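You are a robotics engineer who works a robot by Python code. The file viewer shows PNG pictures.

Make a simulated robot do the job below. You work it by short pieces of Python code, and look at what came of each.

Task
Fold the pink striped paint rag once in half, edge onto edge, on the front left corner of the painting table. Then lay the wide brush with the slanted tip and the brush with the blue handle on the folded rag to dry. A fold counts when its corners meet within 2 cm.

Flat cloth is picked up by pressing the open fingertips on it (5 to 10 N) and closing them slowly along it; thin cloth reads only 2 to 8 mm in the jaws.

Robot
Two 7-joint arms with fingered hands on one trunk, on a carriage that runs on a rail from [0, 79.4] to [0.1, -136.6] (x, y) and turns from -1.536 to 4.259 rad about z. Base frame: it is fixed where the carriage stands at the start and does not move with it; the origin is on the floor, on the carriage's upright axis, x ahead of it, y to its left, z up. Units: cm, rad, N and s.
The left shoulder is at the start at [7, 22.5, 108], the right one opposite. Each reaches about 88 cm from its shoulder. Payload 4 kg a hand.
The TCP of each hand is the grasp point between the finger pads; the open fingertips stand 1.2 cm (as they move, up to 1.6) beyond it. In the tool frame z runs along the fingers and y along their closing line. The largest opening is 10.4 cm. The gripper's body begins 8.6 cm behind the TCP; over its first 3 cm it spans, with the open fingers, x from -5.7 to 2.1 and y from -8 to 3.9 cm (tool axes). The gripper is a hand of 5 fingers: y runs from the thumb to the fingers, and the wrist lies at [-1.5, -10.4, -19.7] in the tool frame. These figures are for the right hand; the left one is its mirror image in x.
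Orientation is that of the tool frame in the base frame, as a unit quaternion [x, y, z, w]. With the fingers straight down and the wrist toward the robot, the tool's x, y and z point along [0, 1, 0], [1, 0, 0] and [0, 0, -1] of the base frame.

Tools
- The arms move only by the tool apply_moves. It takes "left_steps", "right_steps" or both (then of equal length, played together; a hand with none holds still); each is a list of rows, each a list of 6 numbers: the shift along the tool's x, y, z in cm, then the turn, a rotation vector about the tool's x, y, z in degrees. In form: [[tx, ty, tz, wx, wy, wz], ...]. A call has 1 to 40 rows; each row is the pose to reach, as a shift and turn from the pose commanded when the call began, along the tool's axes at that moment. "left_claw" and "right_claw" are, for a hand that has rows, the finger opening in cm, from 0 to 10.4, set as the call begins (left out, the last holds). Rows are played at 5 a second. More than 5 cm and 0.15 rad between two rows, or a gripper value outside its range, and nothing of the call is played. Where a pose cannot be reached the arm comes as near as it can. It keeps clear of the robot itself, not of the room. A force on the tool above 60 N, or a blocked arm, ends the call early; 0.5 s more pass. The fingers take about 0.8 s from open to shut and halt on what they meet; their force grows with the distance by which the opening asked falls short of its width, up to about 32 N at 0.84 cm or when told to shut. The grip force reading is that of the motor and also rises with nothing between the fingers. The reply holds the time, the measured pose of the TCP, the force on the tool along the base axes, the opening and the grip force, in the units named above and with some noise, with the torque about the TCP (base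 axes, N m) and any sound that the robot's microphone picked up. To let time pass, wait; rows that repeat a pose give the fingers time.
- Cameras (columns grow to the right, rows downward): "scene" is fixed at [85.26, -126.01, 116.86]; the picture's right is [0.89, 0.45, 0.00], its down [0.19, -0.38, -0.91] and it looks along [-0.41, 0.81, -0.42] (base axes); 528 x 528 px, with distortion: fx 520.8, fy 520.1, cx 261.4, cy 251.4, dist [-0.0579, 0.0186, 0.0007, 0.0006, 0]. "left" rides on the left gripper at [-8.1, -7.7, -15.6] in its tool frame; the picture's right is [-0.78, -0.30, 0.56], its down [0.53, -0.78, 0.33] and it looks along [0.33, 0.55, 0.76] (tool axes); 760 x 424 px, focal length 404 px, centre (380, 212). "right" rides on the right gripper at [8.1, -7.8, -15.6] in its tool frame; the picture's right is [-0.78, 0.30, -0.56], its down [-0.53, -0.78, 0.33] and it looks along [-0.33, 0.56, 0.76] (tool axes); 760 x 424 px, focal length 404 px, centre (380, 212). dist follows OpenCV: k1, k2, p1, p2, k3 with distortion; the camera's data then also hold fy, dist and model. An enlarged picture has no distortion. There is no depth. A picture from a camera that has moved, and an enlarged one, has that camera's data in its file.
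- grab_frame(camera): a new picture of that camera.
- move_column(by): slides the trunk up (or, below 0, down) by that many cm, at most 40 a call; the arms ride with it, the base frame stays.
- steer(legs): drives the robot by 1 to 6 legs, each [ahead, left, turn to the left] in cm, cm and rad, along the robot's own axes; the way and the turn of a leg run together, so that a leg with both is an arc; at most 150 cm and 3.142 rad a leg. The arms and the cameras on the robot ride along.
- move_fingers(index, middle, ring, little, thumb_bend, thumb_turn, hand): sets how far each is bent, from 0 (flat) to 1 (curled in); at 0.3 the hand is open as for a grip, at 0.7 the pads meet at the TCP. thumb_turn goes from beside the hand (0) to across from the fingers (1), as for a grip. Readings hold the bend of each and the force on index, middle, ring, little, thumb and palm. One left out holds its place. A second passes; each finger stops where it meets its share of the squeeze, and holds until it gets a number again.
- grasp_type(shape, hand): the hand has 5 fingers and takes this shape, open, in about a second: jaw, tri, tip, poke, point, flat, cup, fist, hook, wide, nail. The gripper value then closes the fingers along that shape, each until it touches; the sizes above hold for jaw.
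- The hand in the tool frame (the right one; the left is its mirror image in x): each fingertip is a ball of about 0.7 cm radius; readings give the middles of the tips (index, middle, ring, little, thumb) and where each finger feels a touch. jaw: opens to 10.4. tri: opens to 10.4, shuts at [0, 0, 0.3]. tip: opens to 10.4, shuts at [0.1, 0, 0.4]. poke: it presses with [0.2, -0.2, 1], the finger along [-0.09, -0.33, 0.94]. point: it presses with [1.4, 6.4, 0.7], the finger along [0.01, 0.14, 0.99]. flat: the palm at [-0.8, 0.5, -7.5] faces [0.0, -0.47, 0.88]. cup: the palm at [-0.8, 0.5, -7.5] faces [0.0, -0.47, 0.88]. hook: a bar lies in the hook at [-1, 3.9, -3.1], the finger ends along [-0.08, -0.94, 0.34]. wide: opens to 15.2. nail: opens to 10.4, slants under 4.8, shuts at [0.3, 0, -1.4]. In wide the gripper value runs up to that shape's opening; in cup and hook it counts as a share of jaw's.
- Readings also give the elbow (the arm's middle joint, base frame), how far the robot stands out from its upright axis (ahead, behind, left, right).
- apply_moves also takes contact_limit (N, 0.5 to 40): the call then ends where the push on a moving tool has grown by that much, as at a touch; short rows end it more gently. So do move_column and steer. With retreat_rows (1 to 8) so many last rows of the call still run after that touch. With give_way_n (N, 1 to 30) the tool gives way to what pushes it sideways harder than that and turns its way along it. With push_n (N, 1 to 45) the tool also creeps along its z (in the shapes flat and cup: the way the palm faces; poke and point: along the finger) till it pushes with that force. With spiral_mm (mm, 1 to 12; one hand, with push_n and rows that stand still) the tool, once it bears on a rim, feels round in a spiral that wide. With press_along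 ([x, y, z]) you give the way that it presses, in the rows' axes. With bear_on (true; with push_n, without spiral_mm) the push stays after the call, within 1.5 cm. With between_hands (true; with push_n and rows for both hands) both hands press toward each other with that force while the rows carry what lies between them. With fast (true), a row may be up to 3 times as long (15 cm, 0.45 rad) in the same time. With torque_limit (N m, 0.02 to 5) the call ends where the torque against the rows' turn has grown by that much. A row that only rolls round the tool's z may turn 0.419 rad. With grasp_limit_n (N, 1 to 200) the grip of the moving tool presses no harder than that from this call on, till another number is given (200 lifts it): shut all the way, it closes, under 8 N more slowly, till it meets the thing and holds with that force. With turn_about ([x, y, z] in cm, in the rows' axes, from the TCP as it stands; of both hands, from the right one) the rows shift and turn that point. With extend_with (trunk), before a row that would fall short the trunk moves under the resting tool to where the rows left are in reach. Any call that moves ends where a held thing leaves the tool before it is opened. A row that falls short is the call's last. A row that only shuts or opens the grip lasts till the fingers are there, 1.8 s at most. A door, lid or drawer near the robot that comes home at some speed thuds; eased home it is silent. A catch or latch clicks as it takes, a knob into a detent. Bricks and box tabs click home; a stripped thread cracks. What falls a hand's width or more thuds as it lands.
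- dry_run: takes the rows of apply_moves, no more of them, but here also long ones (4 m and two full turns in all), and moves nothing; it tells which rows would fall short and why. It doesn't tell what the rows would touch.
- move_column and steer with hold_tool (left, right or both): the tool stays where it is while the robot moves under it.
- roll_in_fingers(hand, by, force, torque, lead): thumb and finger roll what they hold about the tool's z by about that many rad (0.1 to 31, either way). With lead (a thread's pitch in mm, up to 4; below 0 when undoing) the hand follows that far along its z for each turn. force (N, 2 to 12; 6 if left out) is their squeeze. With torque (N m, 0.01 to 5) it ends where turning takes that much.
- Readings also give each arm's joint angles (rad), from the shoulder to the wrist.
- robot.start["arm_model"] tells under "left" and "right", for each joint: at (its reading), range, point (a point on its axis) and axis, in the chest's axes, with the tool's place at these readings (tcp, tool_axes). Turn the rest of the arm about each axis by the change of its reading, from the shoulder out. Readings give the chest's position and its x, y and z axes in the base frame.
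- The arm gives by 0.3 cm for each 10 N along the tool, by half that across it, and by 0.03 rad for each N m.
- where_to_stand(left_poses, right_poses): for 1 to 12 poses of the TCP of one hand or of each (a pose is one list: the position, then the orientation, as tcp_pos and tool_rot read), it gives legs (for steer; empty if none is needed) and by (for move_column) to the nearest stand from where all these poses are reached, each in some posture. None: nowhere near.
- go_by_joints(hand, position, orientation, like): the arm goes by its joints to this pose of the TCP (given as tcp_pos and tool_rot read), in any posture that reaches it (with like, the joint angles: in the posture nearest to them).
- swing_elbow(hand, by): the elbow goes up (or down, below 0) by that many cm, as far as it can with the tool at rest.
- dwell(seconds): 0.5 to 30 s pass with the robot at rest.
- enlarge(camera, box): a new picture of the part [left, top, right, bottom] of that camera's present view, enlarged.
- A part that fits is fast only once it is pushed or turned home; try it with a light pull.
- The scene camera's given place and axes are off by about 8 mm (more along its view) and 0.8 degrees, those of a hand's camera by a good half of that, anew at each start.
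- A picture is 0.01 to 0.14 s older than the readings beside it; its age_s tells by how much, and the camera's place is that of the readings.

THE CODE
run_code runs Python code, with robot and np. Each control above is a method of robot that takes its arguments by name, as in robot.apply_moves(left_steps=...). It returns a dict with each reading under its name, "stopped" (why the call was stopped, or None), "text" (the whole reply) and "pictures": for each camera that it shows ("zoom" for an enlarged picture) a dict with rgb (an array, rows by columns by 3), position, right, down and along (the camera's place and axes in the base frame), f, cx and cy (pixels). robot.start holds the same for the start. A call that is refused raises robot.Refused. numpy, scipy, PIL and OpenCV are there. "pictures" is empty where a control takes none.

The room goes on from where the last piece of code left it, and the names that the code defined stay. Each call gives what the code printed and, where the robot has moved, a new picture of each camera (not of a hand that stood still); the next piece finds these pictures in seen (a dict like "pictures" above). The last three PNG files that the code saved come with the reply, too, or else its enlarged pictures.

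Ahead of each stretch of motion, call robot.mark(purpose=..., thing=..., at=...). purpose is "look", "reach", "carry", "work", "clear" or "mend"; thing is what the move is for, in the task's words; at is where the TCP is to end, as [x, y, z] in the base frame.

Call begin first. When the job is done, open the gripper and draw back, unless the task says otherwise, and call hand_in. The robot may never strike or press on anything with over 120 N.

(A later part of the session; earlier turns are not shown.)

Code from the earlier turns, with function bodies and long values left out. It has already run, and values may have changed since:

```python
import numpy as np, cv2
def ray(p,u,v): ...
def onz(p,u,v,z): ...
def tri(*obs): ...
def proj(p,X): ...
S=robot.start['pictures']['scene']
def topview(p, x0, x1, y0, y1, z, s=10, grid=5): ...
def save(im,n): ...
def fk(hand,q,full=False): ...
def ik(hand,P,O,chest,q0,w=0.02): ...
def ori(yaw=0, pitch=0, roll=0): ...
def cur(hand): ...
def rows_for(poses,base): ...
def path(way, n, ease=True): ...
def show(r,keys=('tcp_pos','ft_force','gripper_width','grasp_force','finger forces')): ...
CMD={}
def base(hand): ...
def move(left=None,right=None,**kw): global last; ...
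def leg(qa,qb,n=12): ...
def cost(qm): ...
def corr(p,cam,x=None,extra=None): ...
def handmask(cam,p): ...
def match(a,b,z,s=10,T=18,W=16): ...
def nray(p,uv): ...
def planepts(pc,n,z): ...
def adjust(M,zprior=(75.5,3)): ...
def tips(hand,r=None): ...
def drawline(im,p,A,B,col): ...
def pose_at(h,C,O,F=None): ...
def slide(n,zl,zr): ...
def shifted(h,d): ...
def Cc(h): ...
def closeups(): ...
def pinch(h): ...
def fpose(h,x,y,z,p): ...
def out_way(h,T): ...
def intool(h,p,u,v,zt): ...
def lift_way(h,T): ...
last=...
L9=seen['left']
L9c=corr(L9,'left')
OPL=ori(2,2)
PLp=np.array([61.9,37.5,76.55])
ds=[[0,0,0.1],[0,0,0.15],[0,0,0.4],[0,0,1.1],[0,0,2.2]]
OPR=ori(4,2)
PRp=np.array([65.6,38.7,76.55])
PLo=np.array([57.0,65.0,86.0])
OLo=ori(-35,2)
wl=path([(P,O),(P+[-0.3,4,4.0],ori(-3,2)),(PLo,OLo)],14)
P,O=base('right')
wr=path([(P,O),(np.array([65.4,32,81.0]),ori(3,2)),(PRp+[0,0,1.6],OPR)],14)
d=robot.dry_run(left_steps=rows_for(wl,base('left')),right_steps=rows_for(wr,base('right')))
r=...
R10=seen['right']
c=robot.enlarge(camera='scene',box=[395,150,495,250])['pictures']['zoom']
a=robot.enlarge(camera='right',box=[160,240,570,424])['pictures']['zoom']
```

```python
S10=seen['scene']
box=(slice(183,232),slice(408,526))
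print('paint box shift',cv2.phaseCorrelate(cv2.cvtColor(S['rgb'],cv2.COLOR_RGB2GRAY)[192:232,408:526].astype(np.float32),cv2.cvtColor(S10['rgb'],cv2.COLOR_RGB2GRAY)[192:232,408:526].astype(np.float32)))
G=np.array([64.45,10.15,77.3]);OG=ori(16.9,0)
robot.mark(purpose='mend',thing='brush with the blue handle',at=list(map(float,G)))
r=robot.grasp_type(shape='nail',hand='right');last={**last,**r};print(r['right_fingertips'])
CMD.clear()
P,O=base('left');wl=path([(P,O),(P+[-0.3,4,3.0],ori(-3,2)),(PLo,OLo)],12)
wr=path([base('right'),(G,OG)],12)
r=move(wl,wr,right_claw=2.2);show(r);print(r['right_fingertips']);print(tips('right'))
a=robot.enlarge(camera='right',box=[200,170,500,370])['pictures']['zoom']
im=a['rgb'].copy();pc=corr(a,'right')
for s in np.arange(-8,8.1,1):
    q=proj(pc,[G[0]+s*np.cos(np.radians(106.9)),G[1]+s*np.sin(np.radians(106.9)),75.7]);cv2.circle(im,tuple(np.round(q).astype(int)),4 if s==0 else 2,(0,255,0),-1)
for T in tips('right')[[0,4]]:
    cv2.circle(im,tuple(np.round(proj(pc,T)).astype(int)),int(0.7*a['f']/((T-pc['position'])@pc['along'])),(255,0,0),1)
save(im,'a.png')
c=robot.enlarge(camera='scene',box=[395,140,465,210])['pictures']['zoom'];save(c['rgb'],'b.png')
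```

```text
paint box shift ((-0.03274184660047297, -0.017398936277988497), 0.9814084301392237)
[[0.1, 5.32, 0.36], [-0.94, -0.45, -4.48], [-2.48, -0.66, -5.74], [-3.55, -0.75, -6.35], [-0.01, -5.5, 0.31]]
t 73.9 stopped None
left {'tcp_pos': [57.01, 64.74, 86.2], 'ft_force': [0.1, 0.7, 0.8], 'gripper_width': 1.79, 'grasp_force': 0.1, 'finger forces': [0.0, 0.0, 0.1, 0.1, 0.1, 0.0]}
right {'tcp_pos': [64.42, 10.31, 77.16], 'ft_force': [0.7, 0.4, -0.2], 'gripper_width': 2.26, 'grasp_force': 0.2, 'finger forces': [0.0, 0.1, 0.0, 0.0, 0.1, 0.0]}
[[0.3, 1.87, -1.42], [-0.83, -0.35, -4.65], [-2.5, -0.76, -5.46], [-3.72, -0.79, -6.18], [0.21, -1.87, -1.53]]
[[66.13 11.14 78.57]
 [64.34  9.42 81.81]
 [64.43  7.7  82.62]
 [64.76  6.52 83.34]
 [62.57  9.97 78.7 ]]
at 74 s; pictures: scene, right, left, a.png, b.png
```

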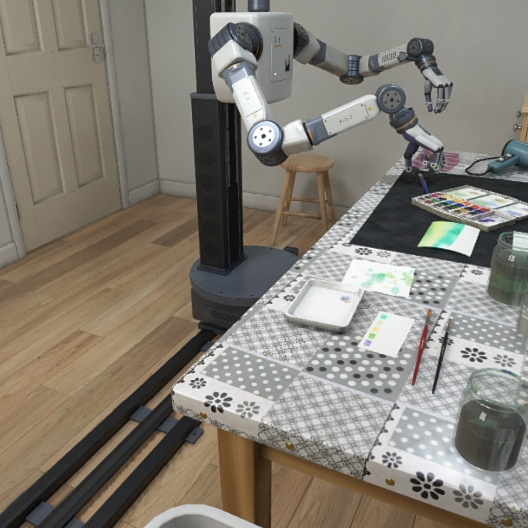

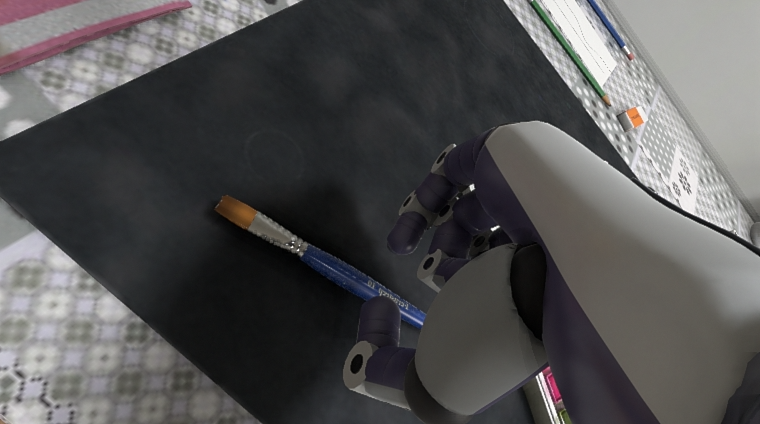

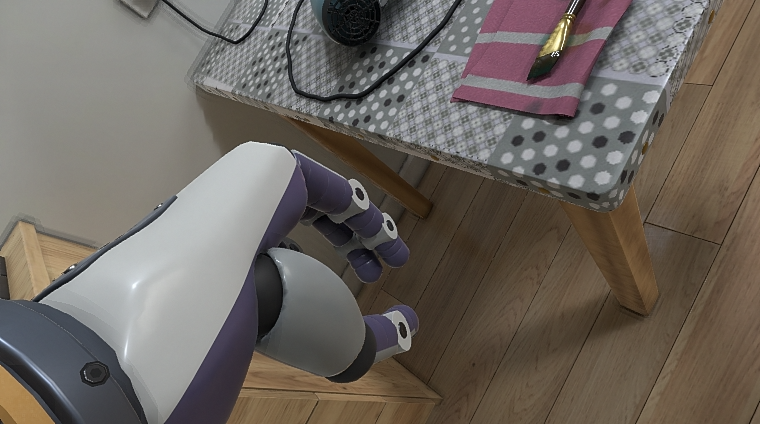

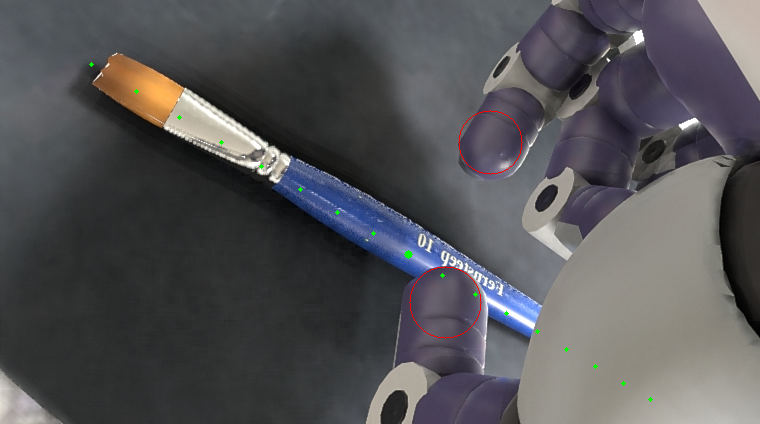

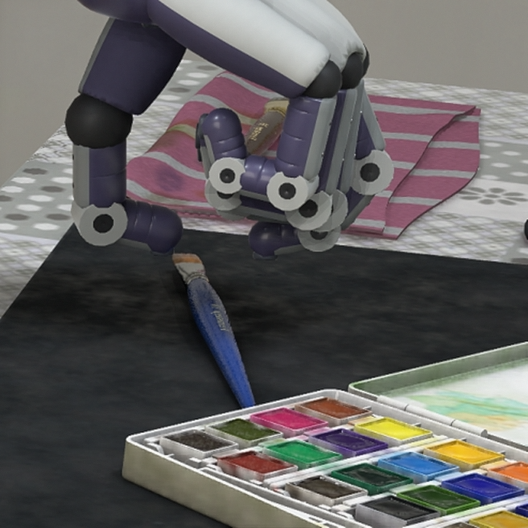

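```python
FN=(np.array(last['right_fingertips'][0])+np.array(last['right_fingertips'][4]))/2
CMD['right']=(cur('right')[0],OG)
tg=pose_at('right',[64.65,10.05,76.45],OG,FN)
robot.mark(purpose='mend',thing='brush with the blue handle',at=list(map(float,tg[0]-[0,0,0.4])))
r=move(right=path([base('right'),tg],3));show(r)
r=move(right=[base('right')]*4,push_n=3);show(r);print(tips('right')[[0,4]])
r=move(right=[base('right')]*5,push_n=3,right_claw=0,grasp_limit_n=5);show(r);print(tips('right')[[0,4]],r['right_fingertips'])
a=robot.enlarge(camera='right',box=[280,200,480,350])['pictures']['zoom'];save(a['rgb'],'a.png')
c=robot.enlarge(camera='scene',box=[400,155,450,205])['pictures']['zoom'];save(c['rgb'],'b.png')
```

```text
t 74.8 stopped None
left {'tcp_pos': [57.0, 64.7, 86.19], 'ft_force': [0.3, -0.1, 1.1], 'gripper_width': 1.79, 'grasp_force': 0.0, 'finger forces': [0.1, 0.0, 0.1, 0.1, 0.0, 0.1]}
right {'tcp_pos': [64.69, 9.81, 75.01], 'ft_force': [-0.2, -0.8, 0.6], 'gripper_width': 2.26, 'grasp_force': 0.1, 'finger forces': [0.0, 0.1, 0.1, 0.1, 0.1, 0.0]}
t 75.9 stopped None
left {'tcp_pos': [56.99, 64.7, 86.19], 'ft_force': [0.8, 0.4, -0.9], 'gripper_width': 1.79, 'grasp_force': 0.0, 'finger forces': [0.0, 0.0, 0.0, 0.1, 0.0, 0.0]}
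right {'tcp_pos': [64.65, 9.76, 74.58], 'ft_force': [0.1, -0.2, 0.4], 'gripper_width': 2.26, 'grasp_force': 0.0, 'finger forces': [0.0, 0.0, 0.1, 0.0, 0.0, 0.1]}
[[66.36 10.59 75.99]
 [62.8   9.42 76.12]]
t 78.5 stopped None
left {'tcp_pos': [56.92, 64.79, 86.05], 'ft_force': [-0.5, -0.5, -0.7], 'gripper_width': 1.79, 'grasp_force': 0.0, 'finger forces': [0.0, 0.1, 0.0, 0.1, 0.0, 0.0]}
right {'tcp_pos': [64.77, 9.88, 74.53], 'ft_force': [-1.0, 0.2, 2.5], 'gripper_width': 0.51, 'grasp_force': 5.1, 'finger forces': [4.5, 0.0, 0.0, 0.0, 4.8, 0.0]}
[[65.49 10.51 75.94]
 [63.57  9.86 76.14]] [[0.39, 0.87, -1.41], [-0.8, -0.31, -5.68], [-2.46, -0.63, -6.3], [-3.56, -0.52, -6.92], [0.32, -1.15, -1.61]]
at 79 s; pictures: scene, right, a.png, b.png
```

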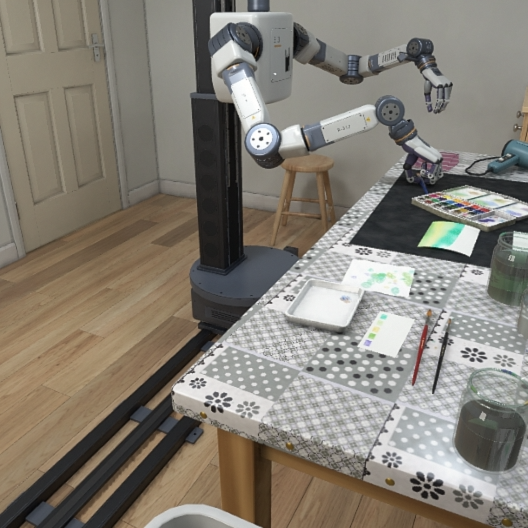

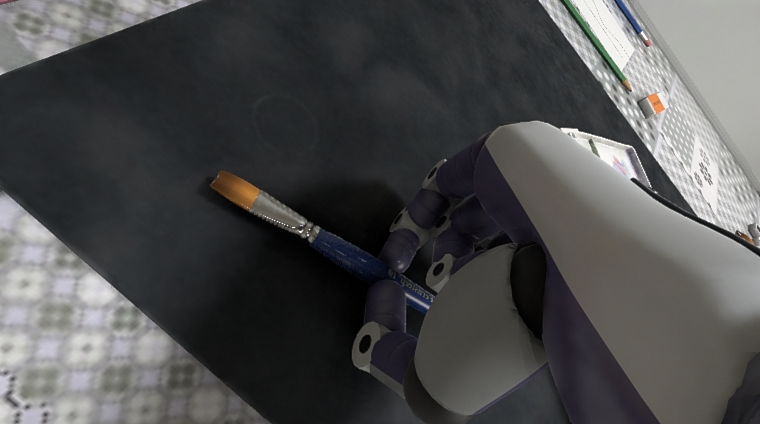

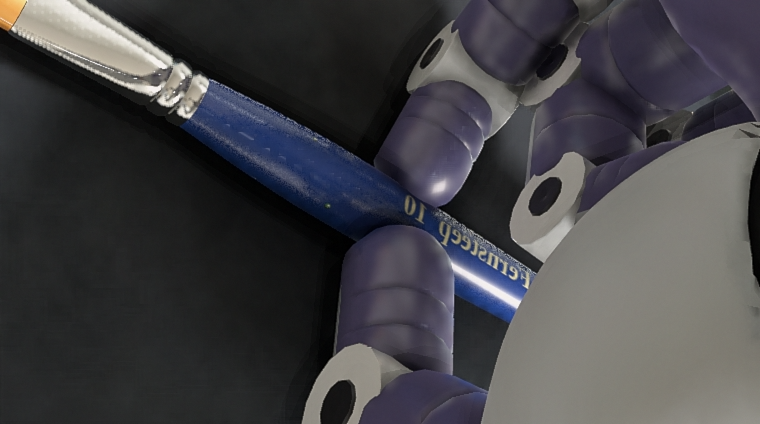

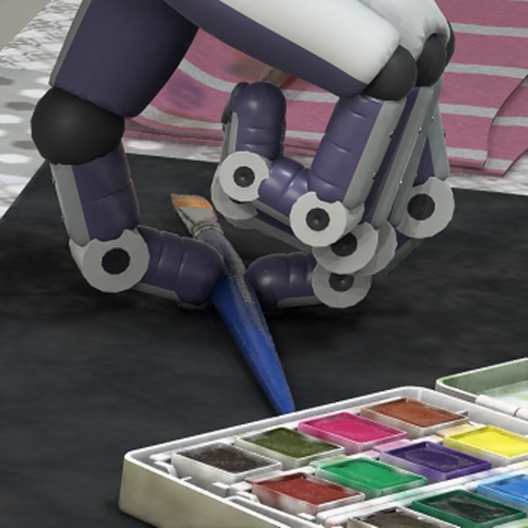

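```python
CMD['right']=(cur('right')[0],OG)
robot.mark(purpose='mend',thing='brush with the blue handle',at=list(map(float,shifted('right',[0,0,2.5])[0])))
r=move(right=[shifted('right',[0,0,z]) for z in (0.8,1.7,2.5)]);show(r);print(tips('right')[[0,4]],r['right_fingertips'])
a=robot.enlarge(camera='right',box=[190,150,490,350])['pictures']['zoom'];save(a['rgb'],'a.png')
c=robot.enlarge(camera='scene',box=[400,145,455,200])['pictures']['zoom'];save(c['rgb'],'b.png')
Lb=robot.grab_frame(camera='left')['pictures']['left']
print('brown',onz(corr(Lb,'left'),531,78,75.6),onz(corr(Lb,'left'),568,18,75.9))
```

```text
t 79.6 stopped None
left {'tcp_pos': [56.96, 64.78, 86.04], 'ft_force': [-0.9, -0.2, 0.0], 'gripper_width': 1.79, 'grasp_force': 0.1, 'finger forces': [0.0, 0.1, 0.0, 0.0, 0.0, 0.1]}
right {'tcp_pos': [64.86, 9.7, 76.9], 'ft_force': [0.0, 0.3, -1.2], 'gripper_width': 0.43, 'grasp_force': 4.4, 'finger forces': [3.8, 0.0, 0.0, 0.0, 3.7, 0.0]}
[[65.58 10.33 78.31]
 [63.67  9.68 78.51]] [[0.39, 0.87, -1.41], [-0.8, -0.31, -5.68], [-2.46, -0.46, -6.41], [-3.56, -0.52, -6.92], [0.32, -1.15, -1.61]]
brown [61.8  45.66 75.6 ] [61.22 40.28 75.9 ]
at 80 s; pictures: scene, right, a.png, b.png
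```

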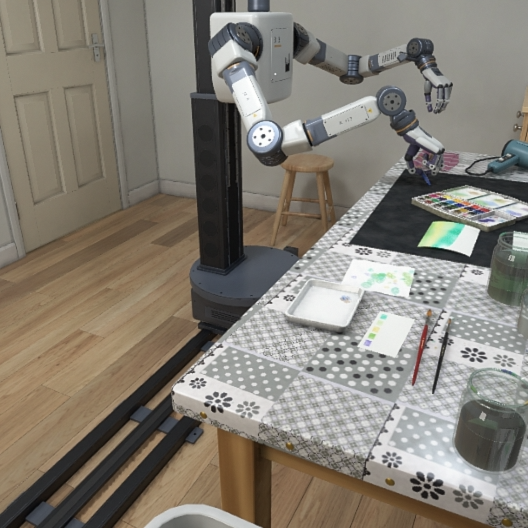

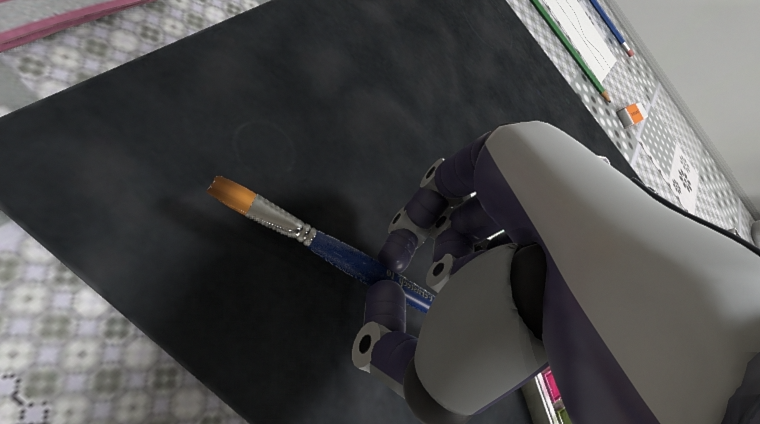

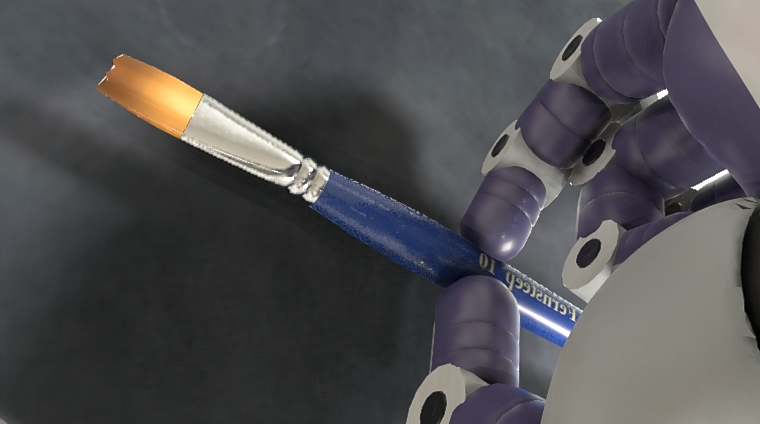

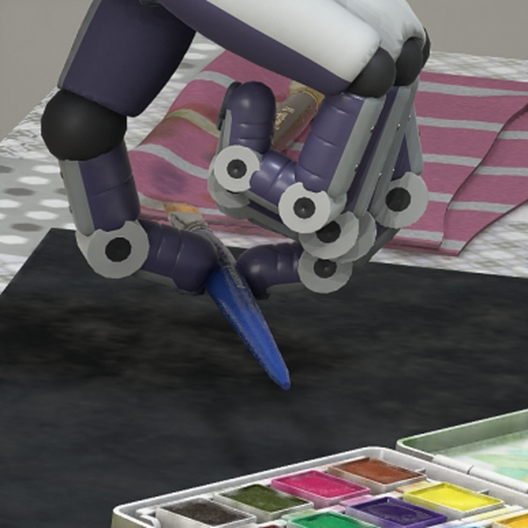

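```python
R11=seen['right']
t1=intool('right',R11,213,184,-0.95);t2=intool('right',R11,390,279,-1.2);print(t1,t2)
ang=np.degrees(np.arctan2(t1[1]-t2[1],t1[0]-t2[0]));print(ang)
FB=np.array([0.35,-0.14,-1.2])
OP=ori(float(np.clip(ang,-6,6)),-7)
hov=pose_at('right',[66.0,38.7,77.7],OP,FB)
P,O=base('right')
mid=pose_at('right',[65.7,20,78.4],ori(5,-3),FB)
wr=path([(P,O),mid,pose_at('right',[66.0,34,78.3],OP,FB),hov],16)
d=robot.dry_run(right_steps=rows_for(wr,base('right')));print(d['text'])
if d['text'].startswith('every row'):
    robot.mark(purpose='carry',thing='brush with the blue handle',at=list(map(float,hov[0]-[0,0,1.4])))
    r=move(right=wr);show(r);print(tips('right')[[0,4]])
    c=robot.enlarge(camera='scene',box=[405,130,470,195])['pictures']['zoom'];save(cv2.resize(c['rgb'],None,fx=1.6,fy=1.6,interpolation=cv2.INTER_CUBIC),'b.png')
```

```text
[ 8.05 -0.74 -0.95] [ 0.05 -0.32 -1.2 ]
-3.0277586126613567
every row is in reach
right fingertips at the last pose, as now bent (base frame): [[66.9, 38.6, 77.6], [66.3, 37.4, 82.0], [66.1, 35.7, 82.7], [66.0, 34.6, 83.2], [64.9, 38.6, 78.1]]
t 83.2 stopped None
left {'tcp_pos': [56.95, 64.8, 86.03], 'ft_force': [0.4, 0.4, -0.2], 'gripper_width': 1.79, 'grasp_force': 0.1, 'finger forces': [0.0, 0.0, 0.1, 0.1, 0.0, 0.0]}
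right {'tcp_pos': [65.92, 38.22, 76.42], 'ft_force': [0.4, 0.0, -0.2], 'gripper_width': 0.43, 'grasp_force': 5.3, 'finger forces': [3.8, 0.1, 0.0, 0.1, 3.7, 0.0]}
[[66.86 38.53 77.72]
 [64.99 38.58 78.16]]
at 83 s; pictures: scene, right, b.png
```

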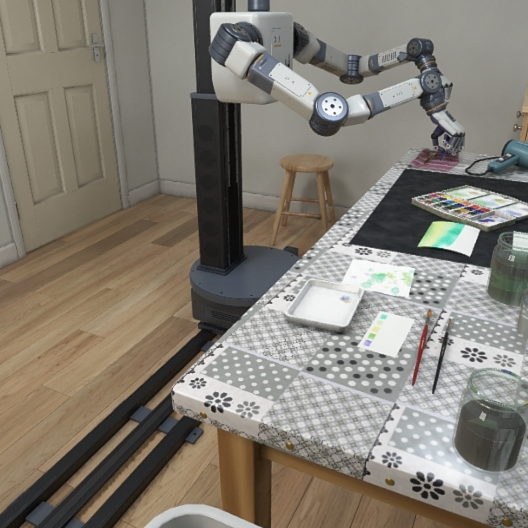

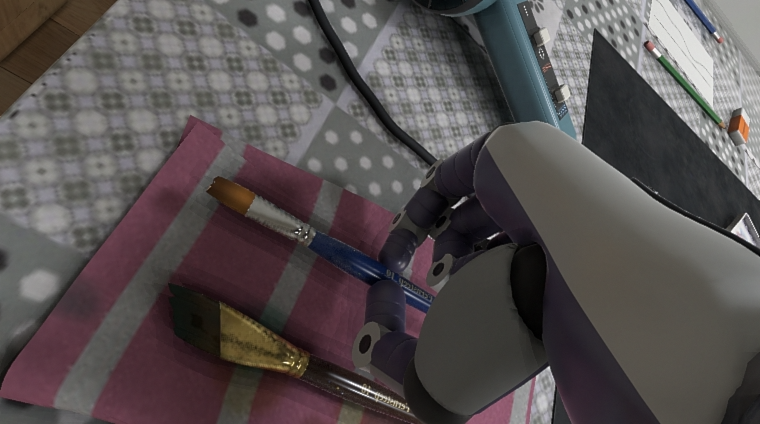

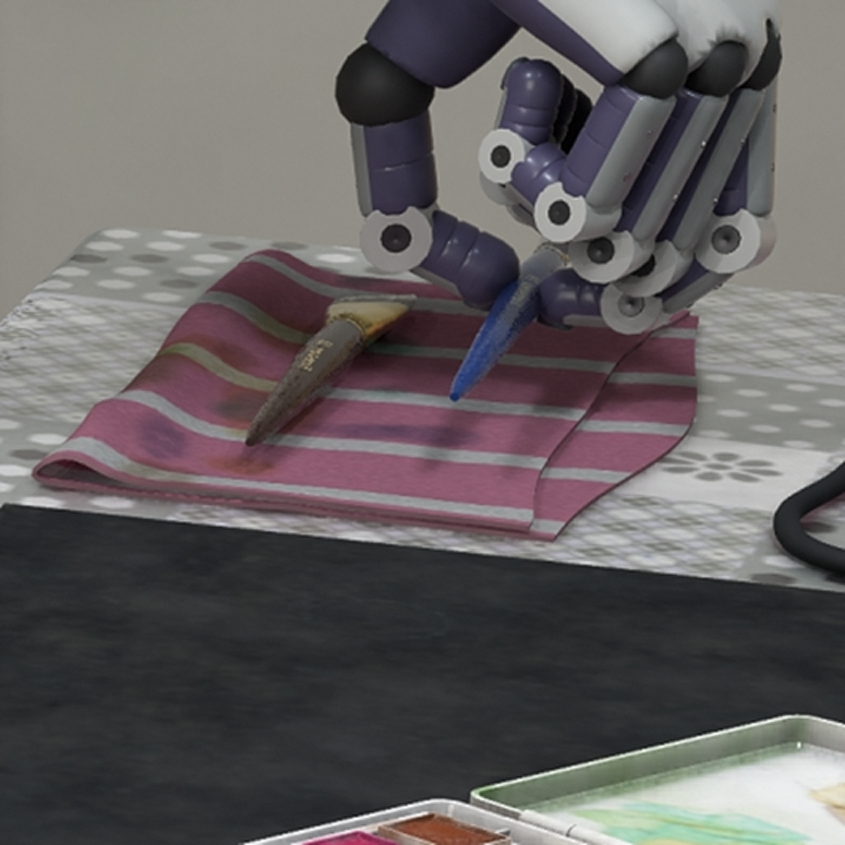

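```python
robot.mark(purpose='carry',thing='brush with the blue handle',at=list(map(float,shifted('right',[0,0,-1.45])[0])))
r=move(right=[shifted('right',[-0.05,0,z]) for z in (-0.5,-1.0,-1.3,-1.45)],contact_limit=2.0);show(r);print(tips('right')[[0,4]])
c=robot.enlarge(camera='scene',box=[405,130,470,195])['pictures']['zoom'];save(cv2.resize(c['rgb'],None,fx=1.6,fy=1.6,interpolation=cv2.INTER_CUBIC),'a.png')
robot.mark(purpose='clear',thing='brush with the blue handle',at=list(map(float,shifted('right',[0,0,3.0])[0])))
r=move(right=[shifted('right',[0,0,z]) for z in (0.05,0.15,0.3,0.8,1.8,3.0)],right_claw=2.0);show(r)
c=robot.enlarge(camera='scene',box=[405,130,470,195])['pictures']['zoom'];save(cv2.resize(c['rgb'],None,fx=1.6,fy=1.6,interpolation=cv2.INTER_CUBIC),'b.png')
```

```text
t 84.4 stopped None
left {'tcp_pos': [56.96, 64.79, 86.02], 'ft_force': [0.3, 0.1, 0.0], 'gripper_width': 1.79, 'grasp_force': 0.1, 'finger forces': [0.0, 0.1, 0.0, 0.0, 0.1, 0.1]}
right {'tcp_pos': [65.75, 38.25, 74.94], 'ft_force': [0.4, -0.1, -0.3], 'gripper_width': 0.43, 'grasp_force': 4.8, 'finger forces': [3.8, 0.0, 0.0, 0.0, 3.7, 0.0]}
[[66.69 38.56 76.24]
 [64.82 38.61 76.68]]
t 86.8 stopped None
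left {'tcp_pos': [56.95, 64.78, 86.03], 'ft_force': [-0.2, 1.1, -0.4], 'gripper_width': 1.79, 'grasp_force': 0.1, 'finger forces': [0.0, 0.0, 0.1, 0.0, 0.1, 0.0]}
right {'tcp_pos': [65.76, 38.31, 77.89], 'ft_force': [-0.9, 1.0, 0.1], 'gripper_width': 2.03, 'grasp_force': 0.1, 'finger forces': [0.0, 0.0, 0.0, 0.1, 0.0, 0.1]}
at 87 s; pictures: scene, right, a.png, b.png
```

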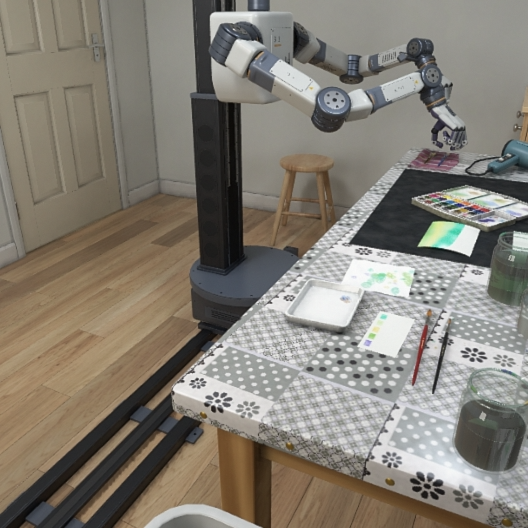

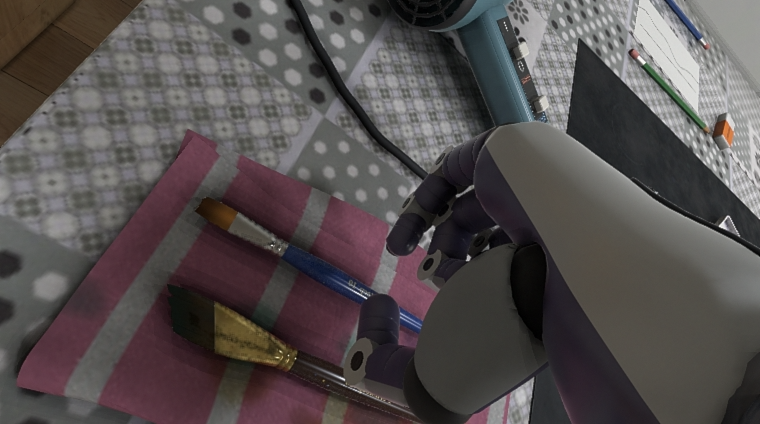

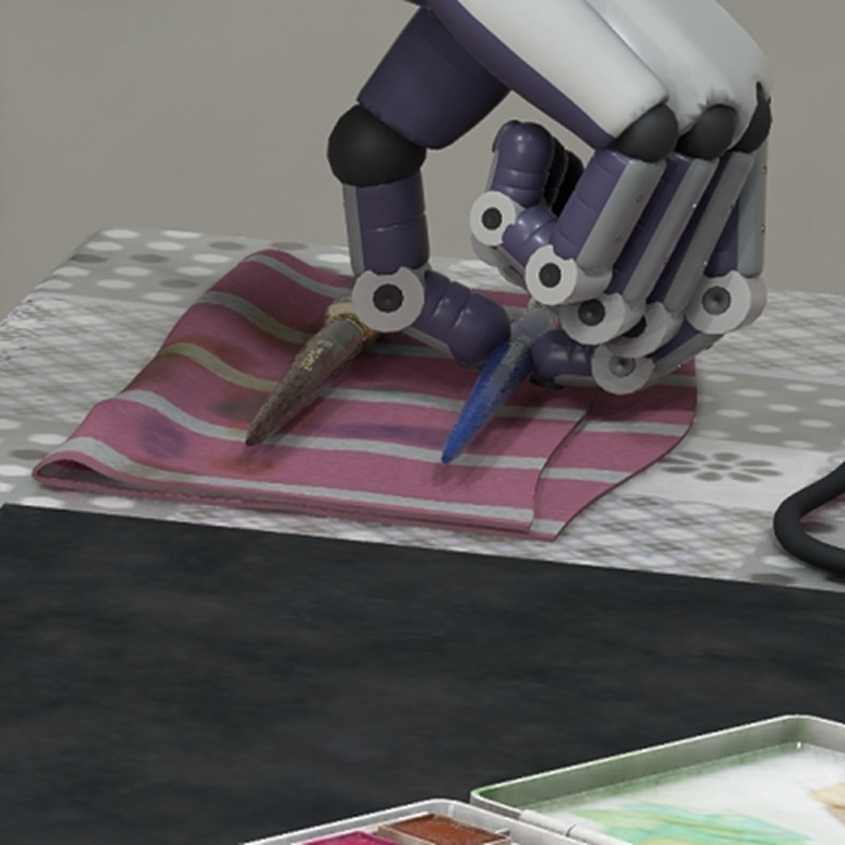

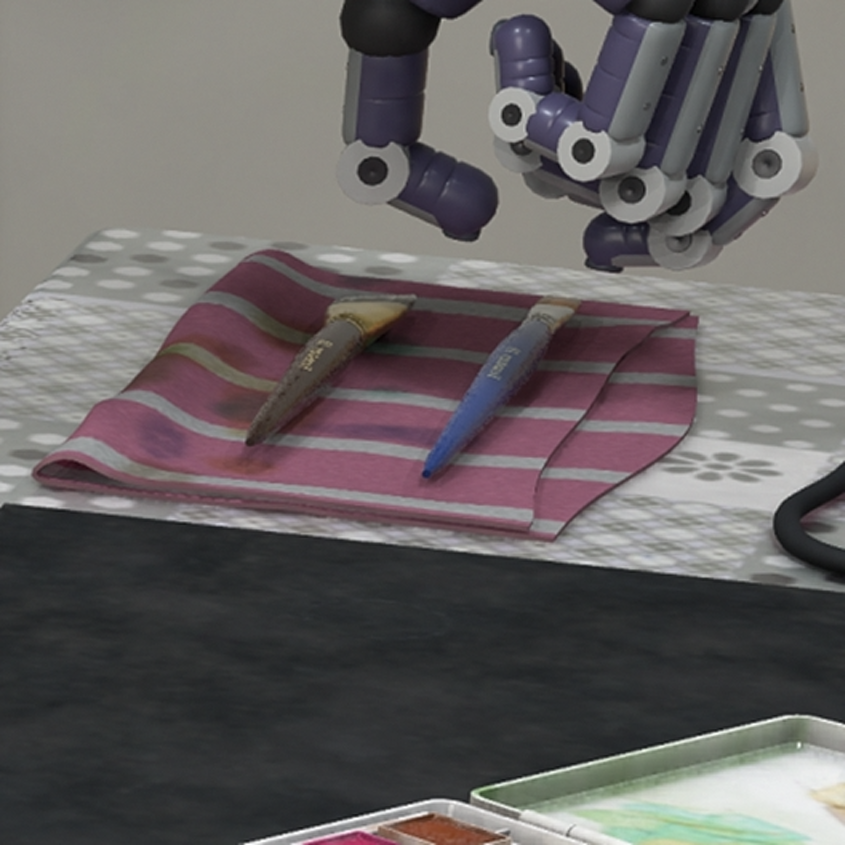

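```python
P,O=base('right');E=(np.array([50.0,20.0,91.0]),ori(35,0))
wr=path([(P,O),(P+[-1.5,-1.5,5.5],ori(3,-5)),E],11)
wl=path([cur('left'),(np.array([49.0,58.0,91.0]),ori(-35,0))],11);CMD.pop('left',None)
robot.mark(purpose='clear',thing='folded rag with the two brushes',at=list(map(float,E[0])))
r=move(wl,wr,left_claw=8,right_claw=8);show(r)
a=robot.grab_frame(camera='right')['pictures']['right'];b=robot.grab_frame(camera='left')['pictures']['left']
def zoomto(cam,p):
    q=np.array([proj(corr(p,cam),X) for X in ([55,23,75.3],[55,51,75.3],[72,23,75.3],[72,51,75.3])])
    lo=np.clip(q.min(0),0,[759,423]);hi=np.clip(q.max(0),0,[760,424])
    return corr(robot.enlarge(camera=cam,box=[int(lo[0]),int(lo[1]),int(hi[0]),int(hi[1])])['pictures']['zoom'],cam)
save(np.hstack([topview(zoomto('left',b),52,76,22,54,75.35,s=24,grid=2),topview(zoomto('right',a),52,76,22,54,75.35,s=24,grid=2)]),'a.png')
c=robot.enlarge(camera='scene',box=[400,120,528,248])['pictures']['zoom'];save(cv2.resize(c['rgb'],None,fx=1.6,fy=1.6,interpolation=cv2.INTER_CUBIC),'b.png')
```

```text
t 89.8 stopped None
left {'tcp_pos': [49.06, 58.16, 91.01], 'ft_force': [0.3, 1.3, 0.4], 'gripper_width': 8.02, 'grasp_force': 0.1, 'finger forces': [0.0, 0.0, 0.1, 0.0, 0.0, 0.0]}
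right {'tcp_pos': [49.97, 19.78, 90.87], 'ft_force': [-0.6, 0.6, 0.9], 'gripper_width': 8.01, 'grasp_force': 0.0, 'finger forces': [0.0, 0.0, 0.1, 0.1, 0.1, 0.0]}
at 90 s; pictures: scene, right, left, a.png, b.png
```

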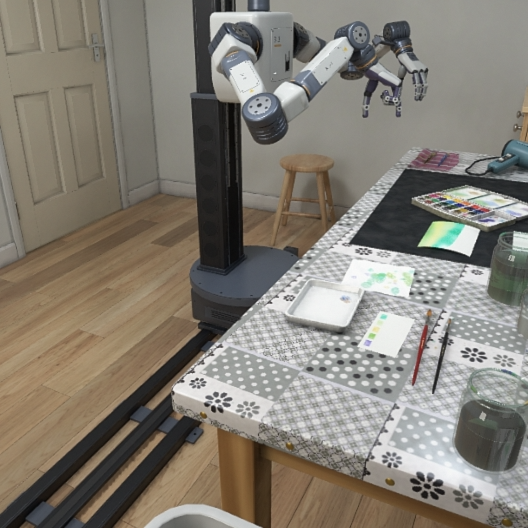

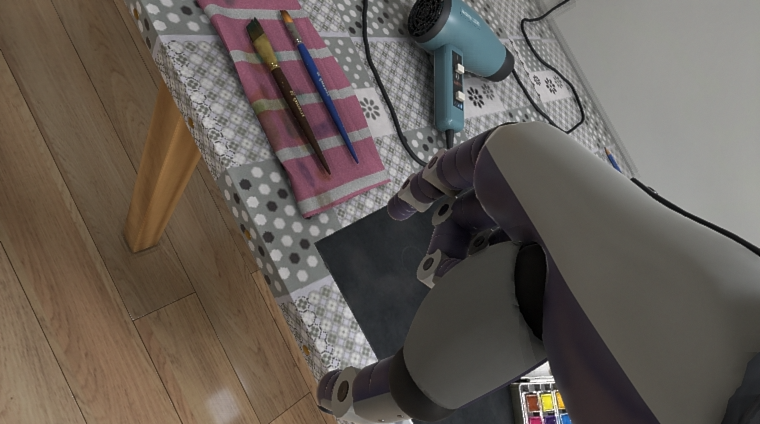

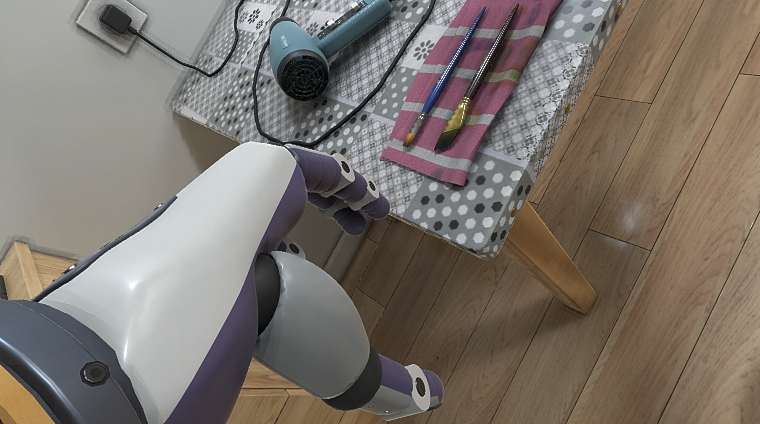

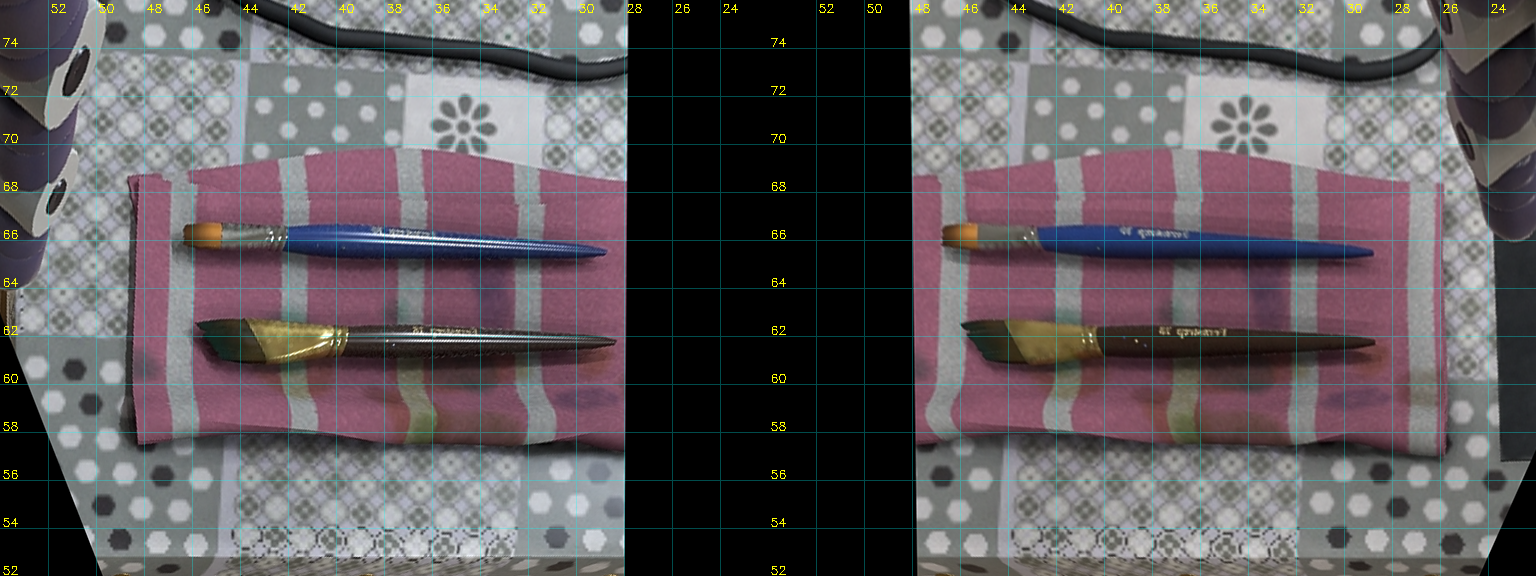

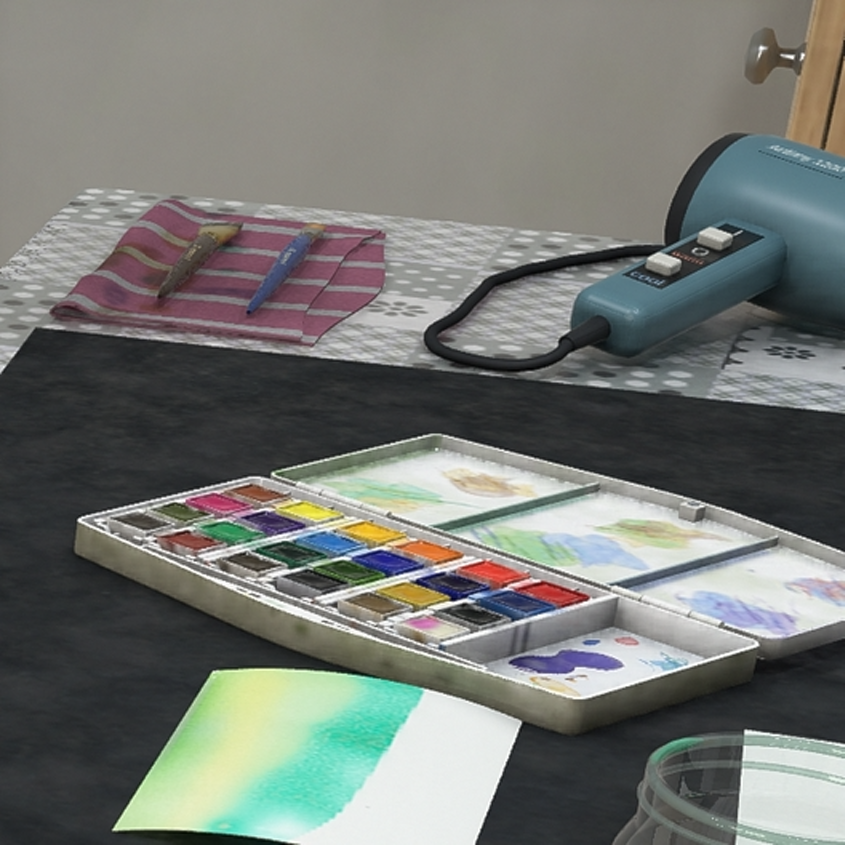

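Request:
hand_in()

```text
Handed in.
```

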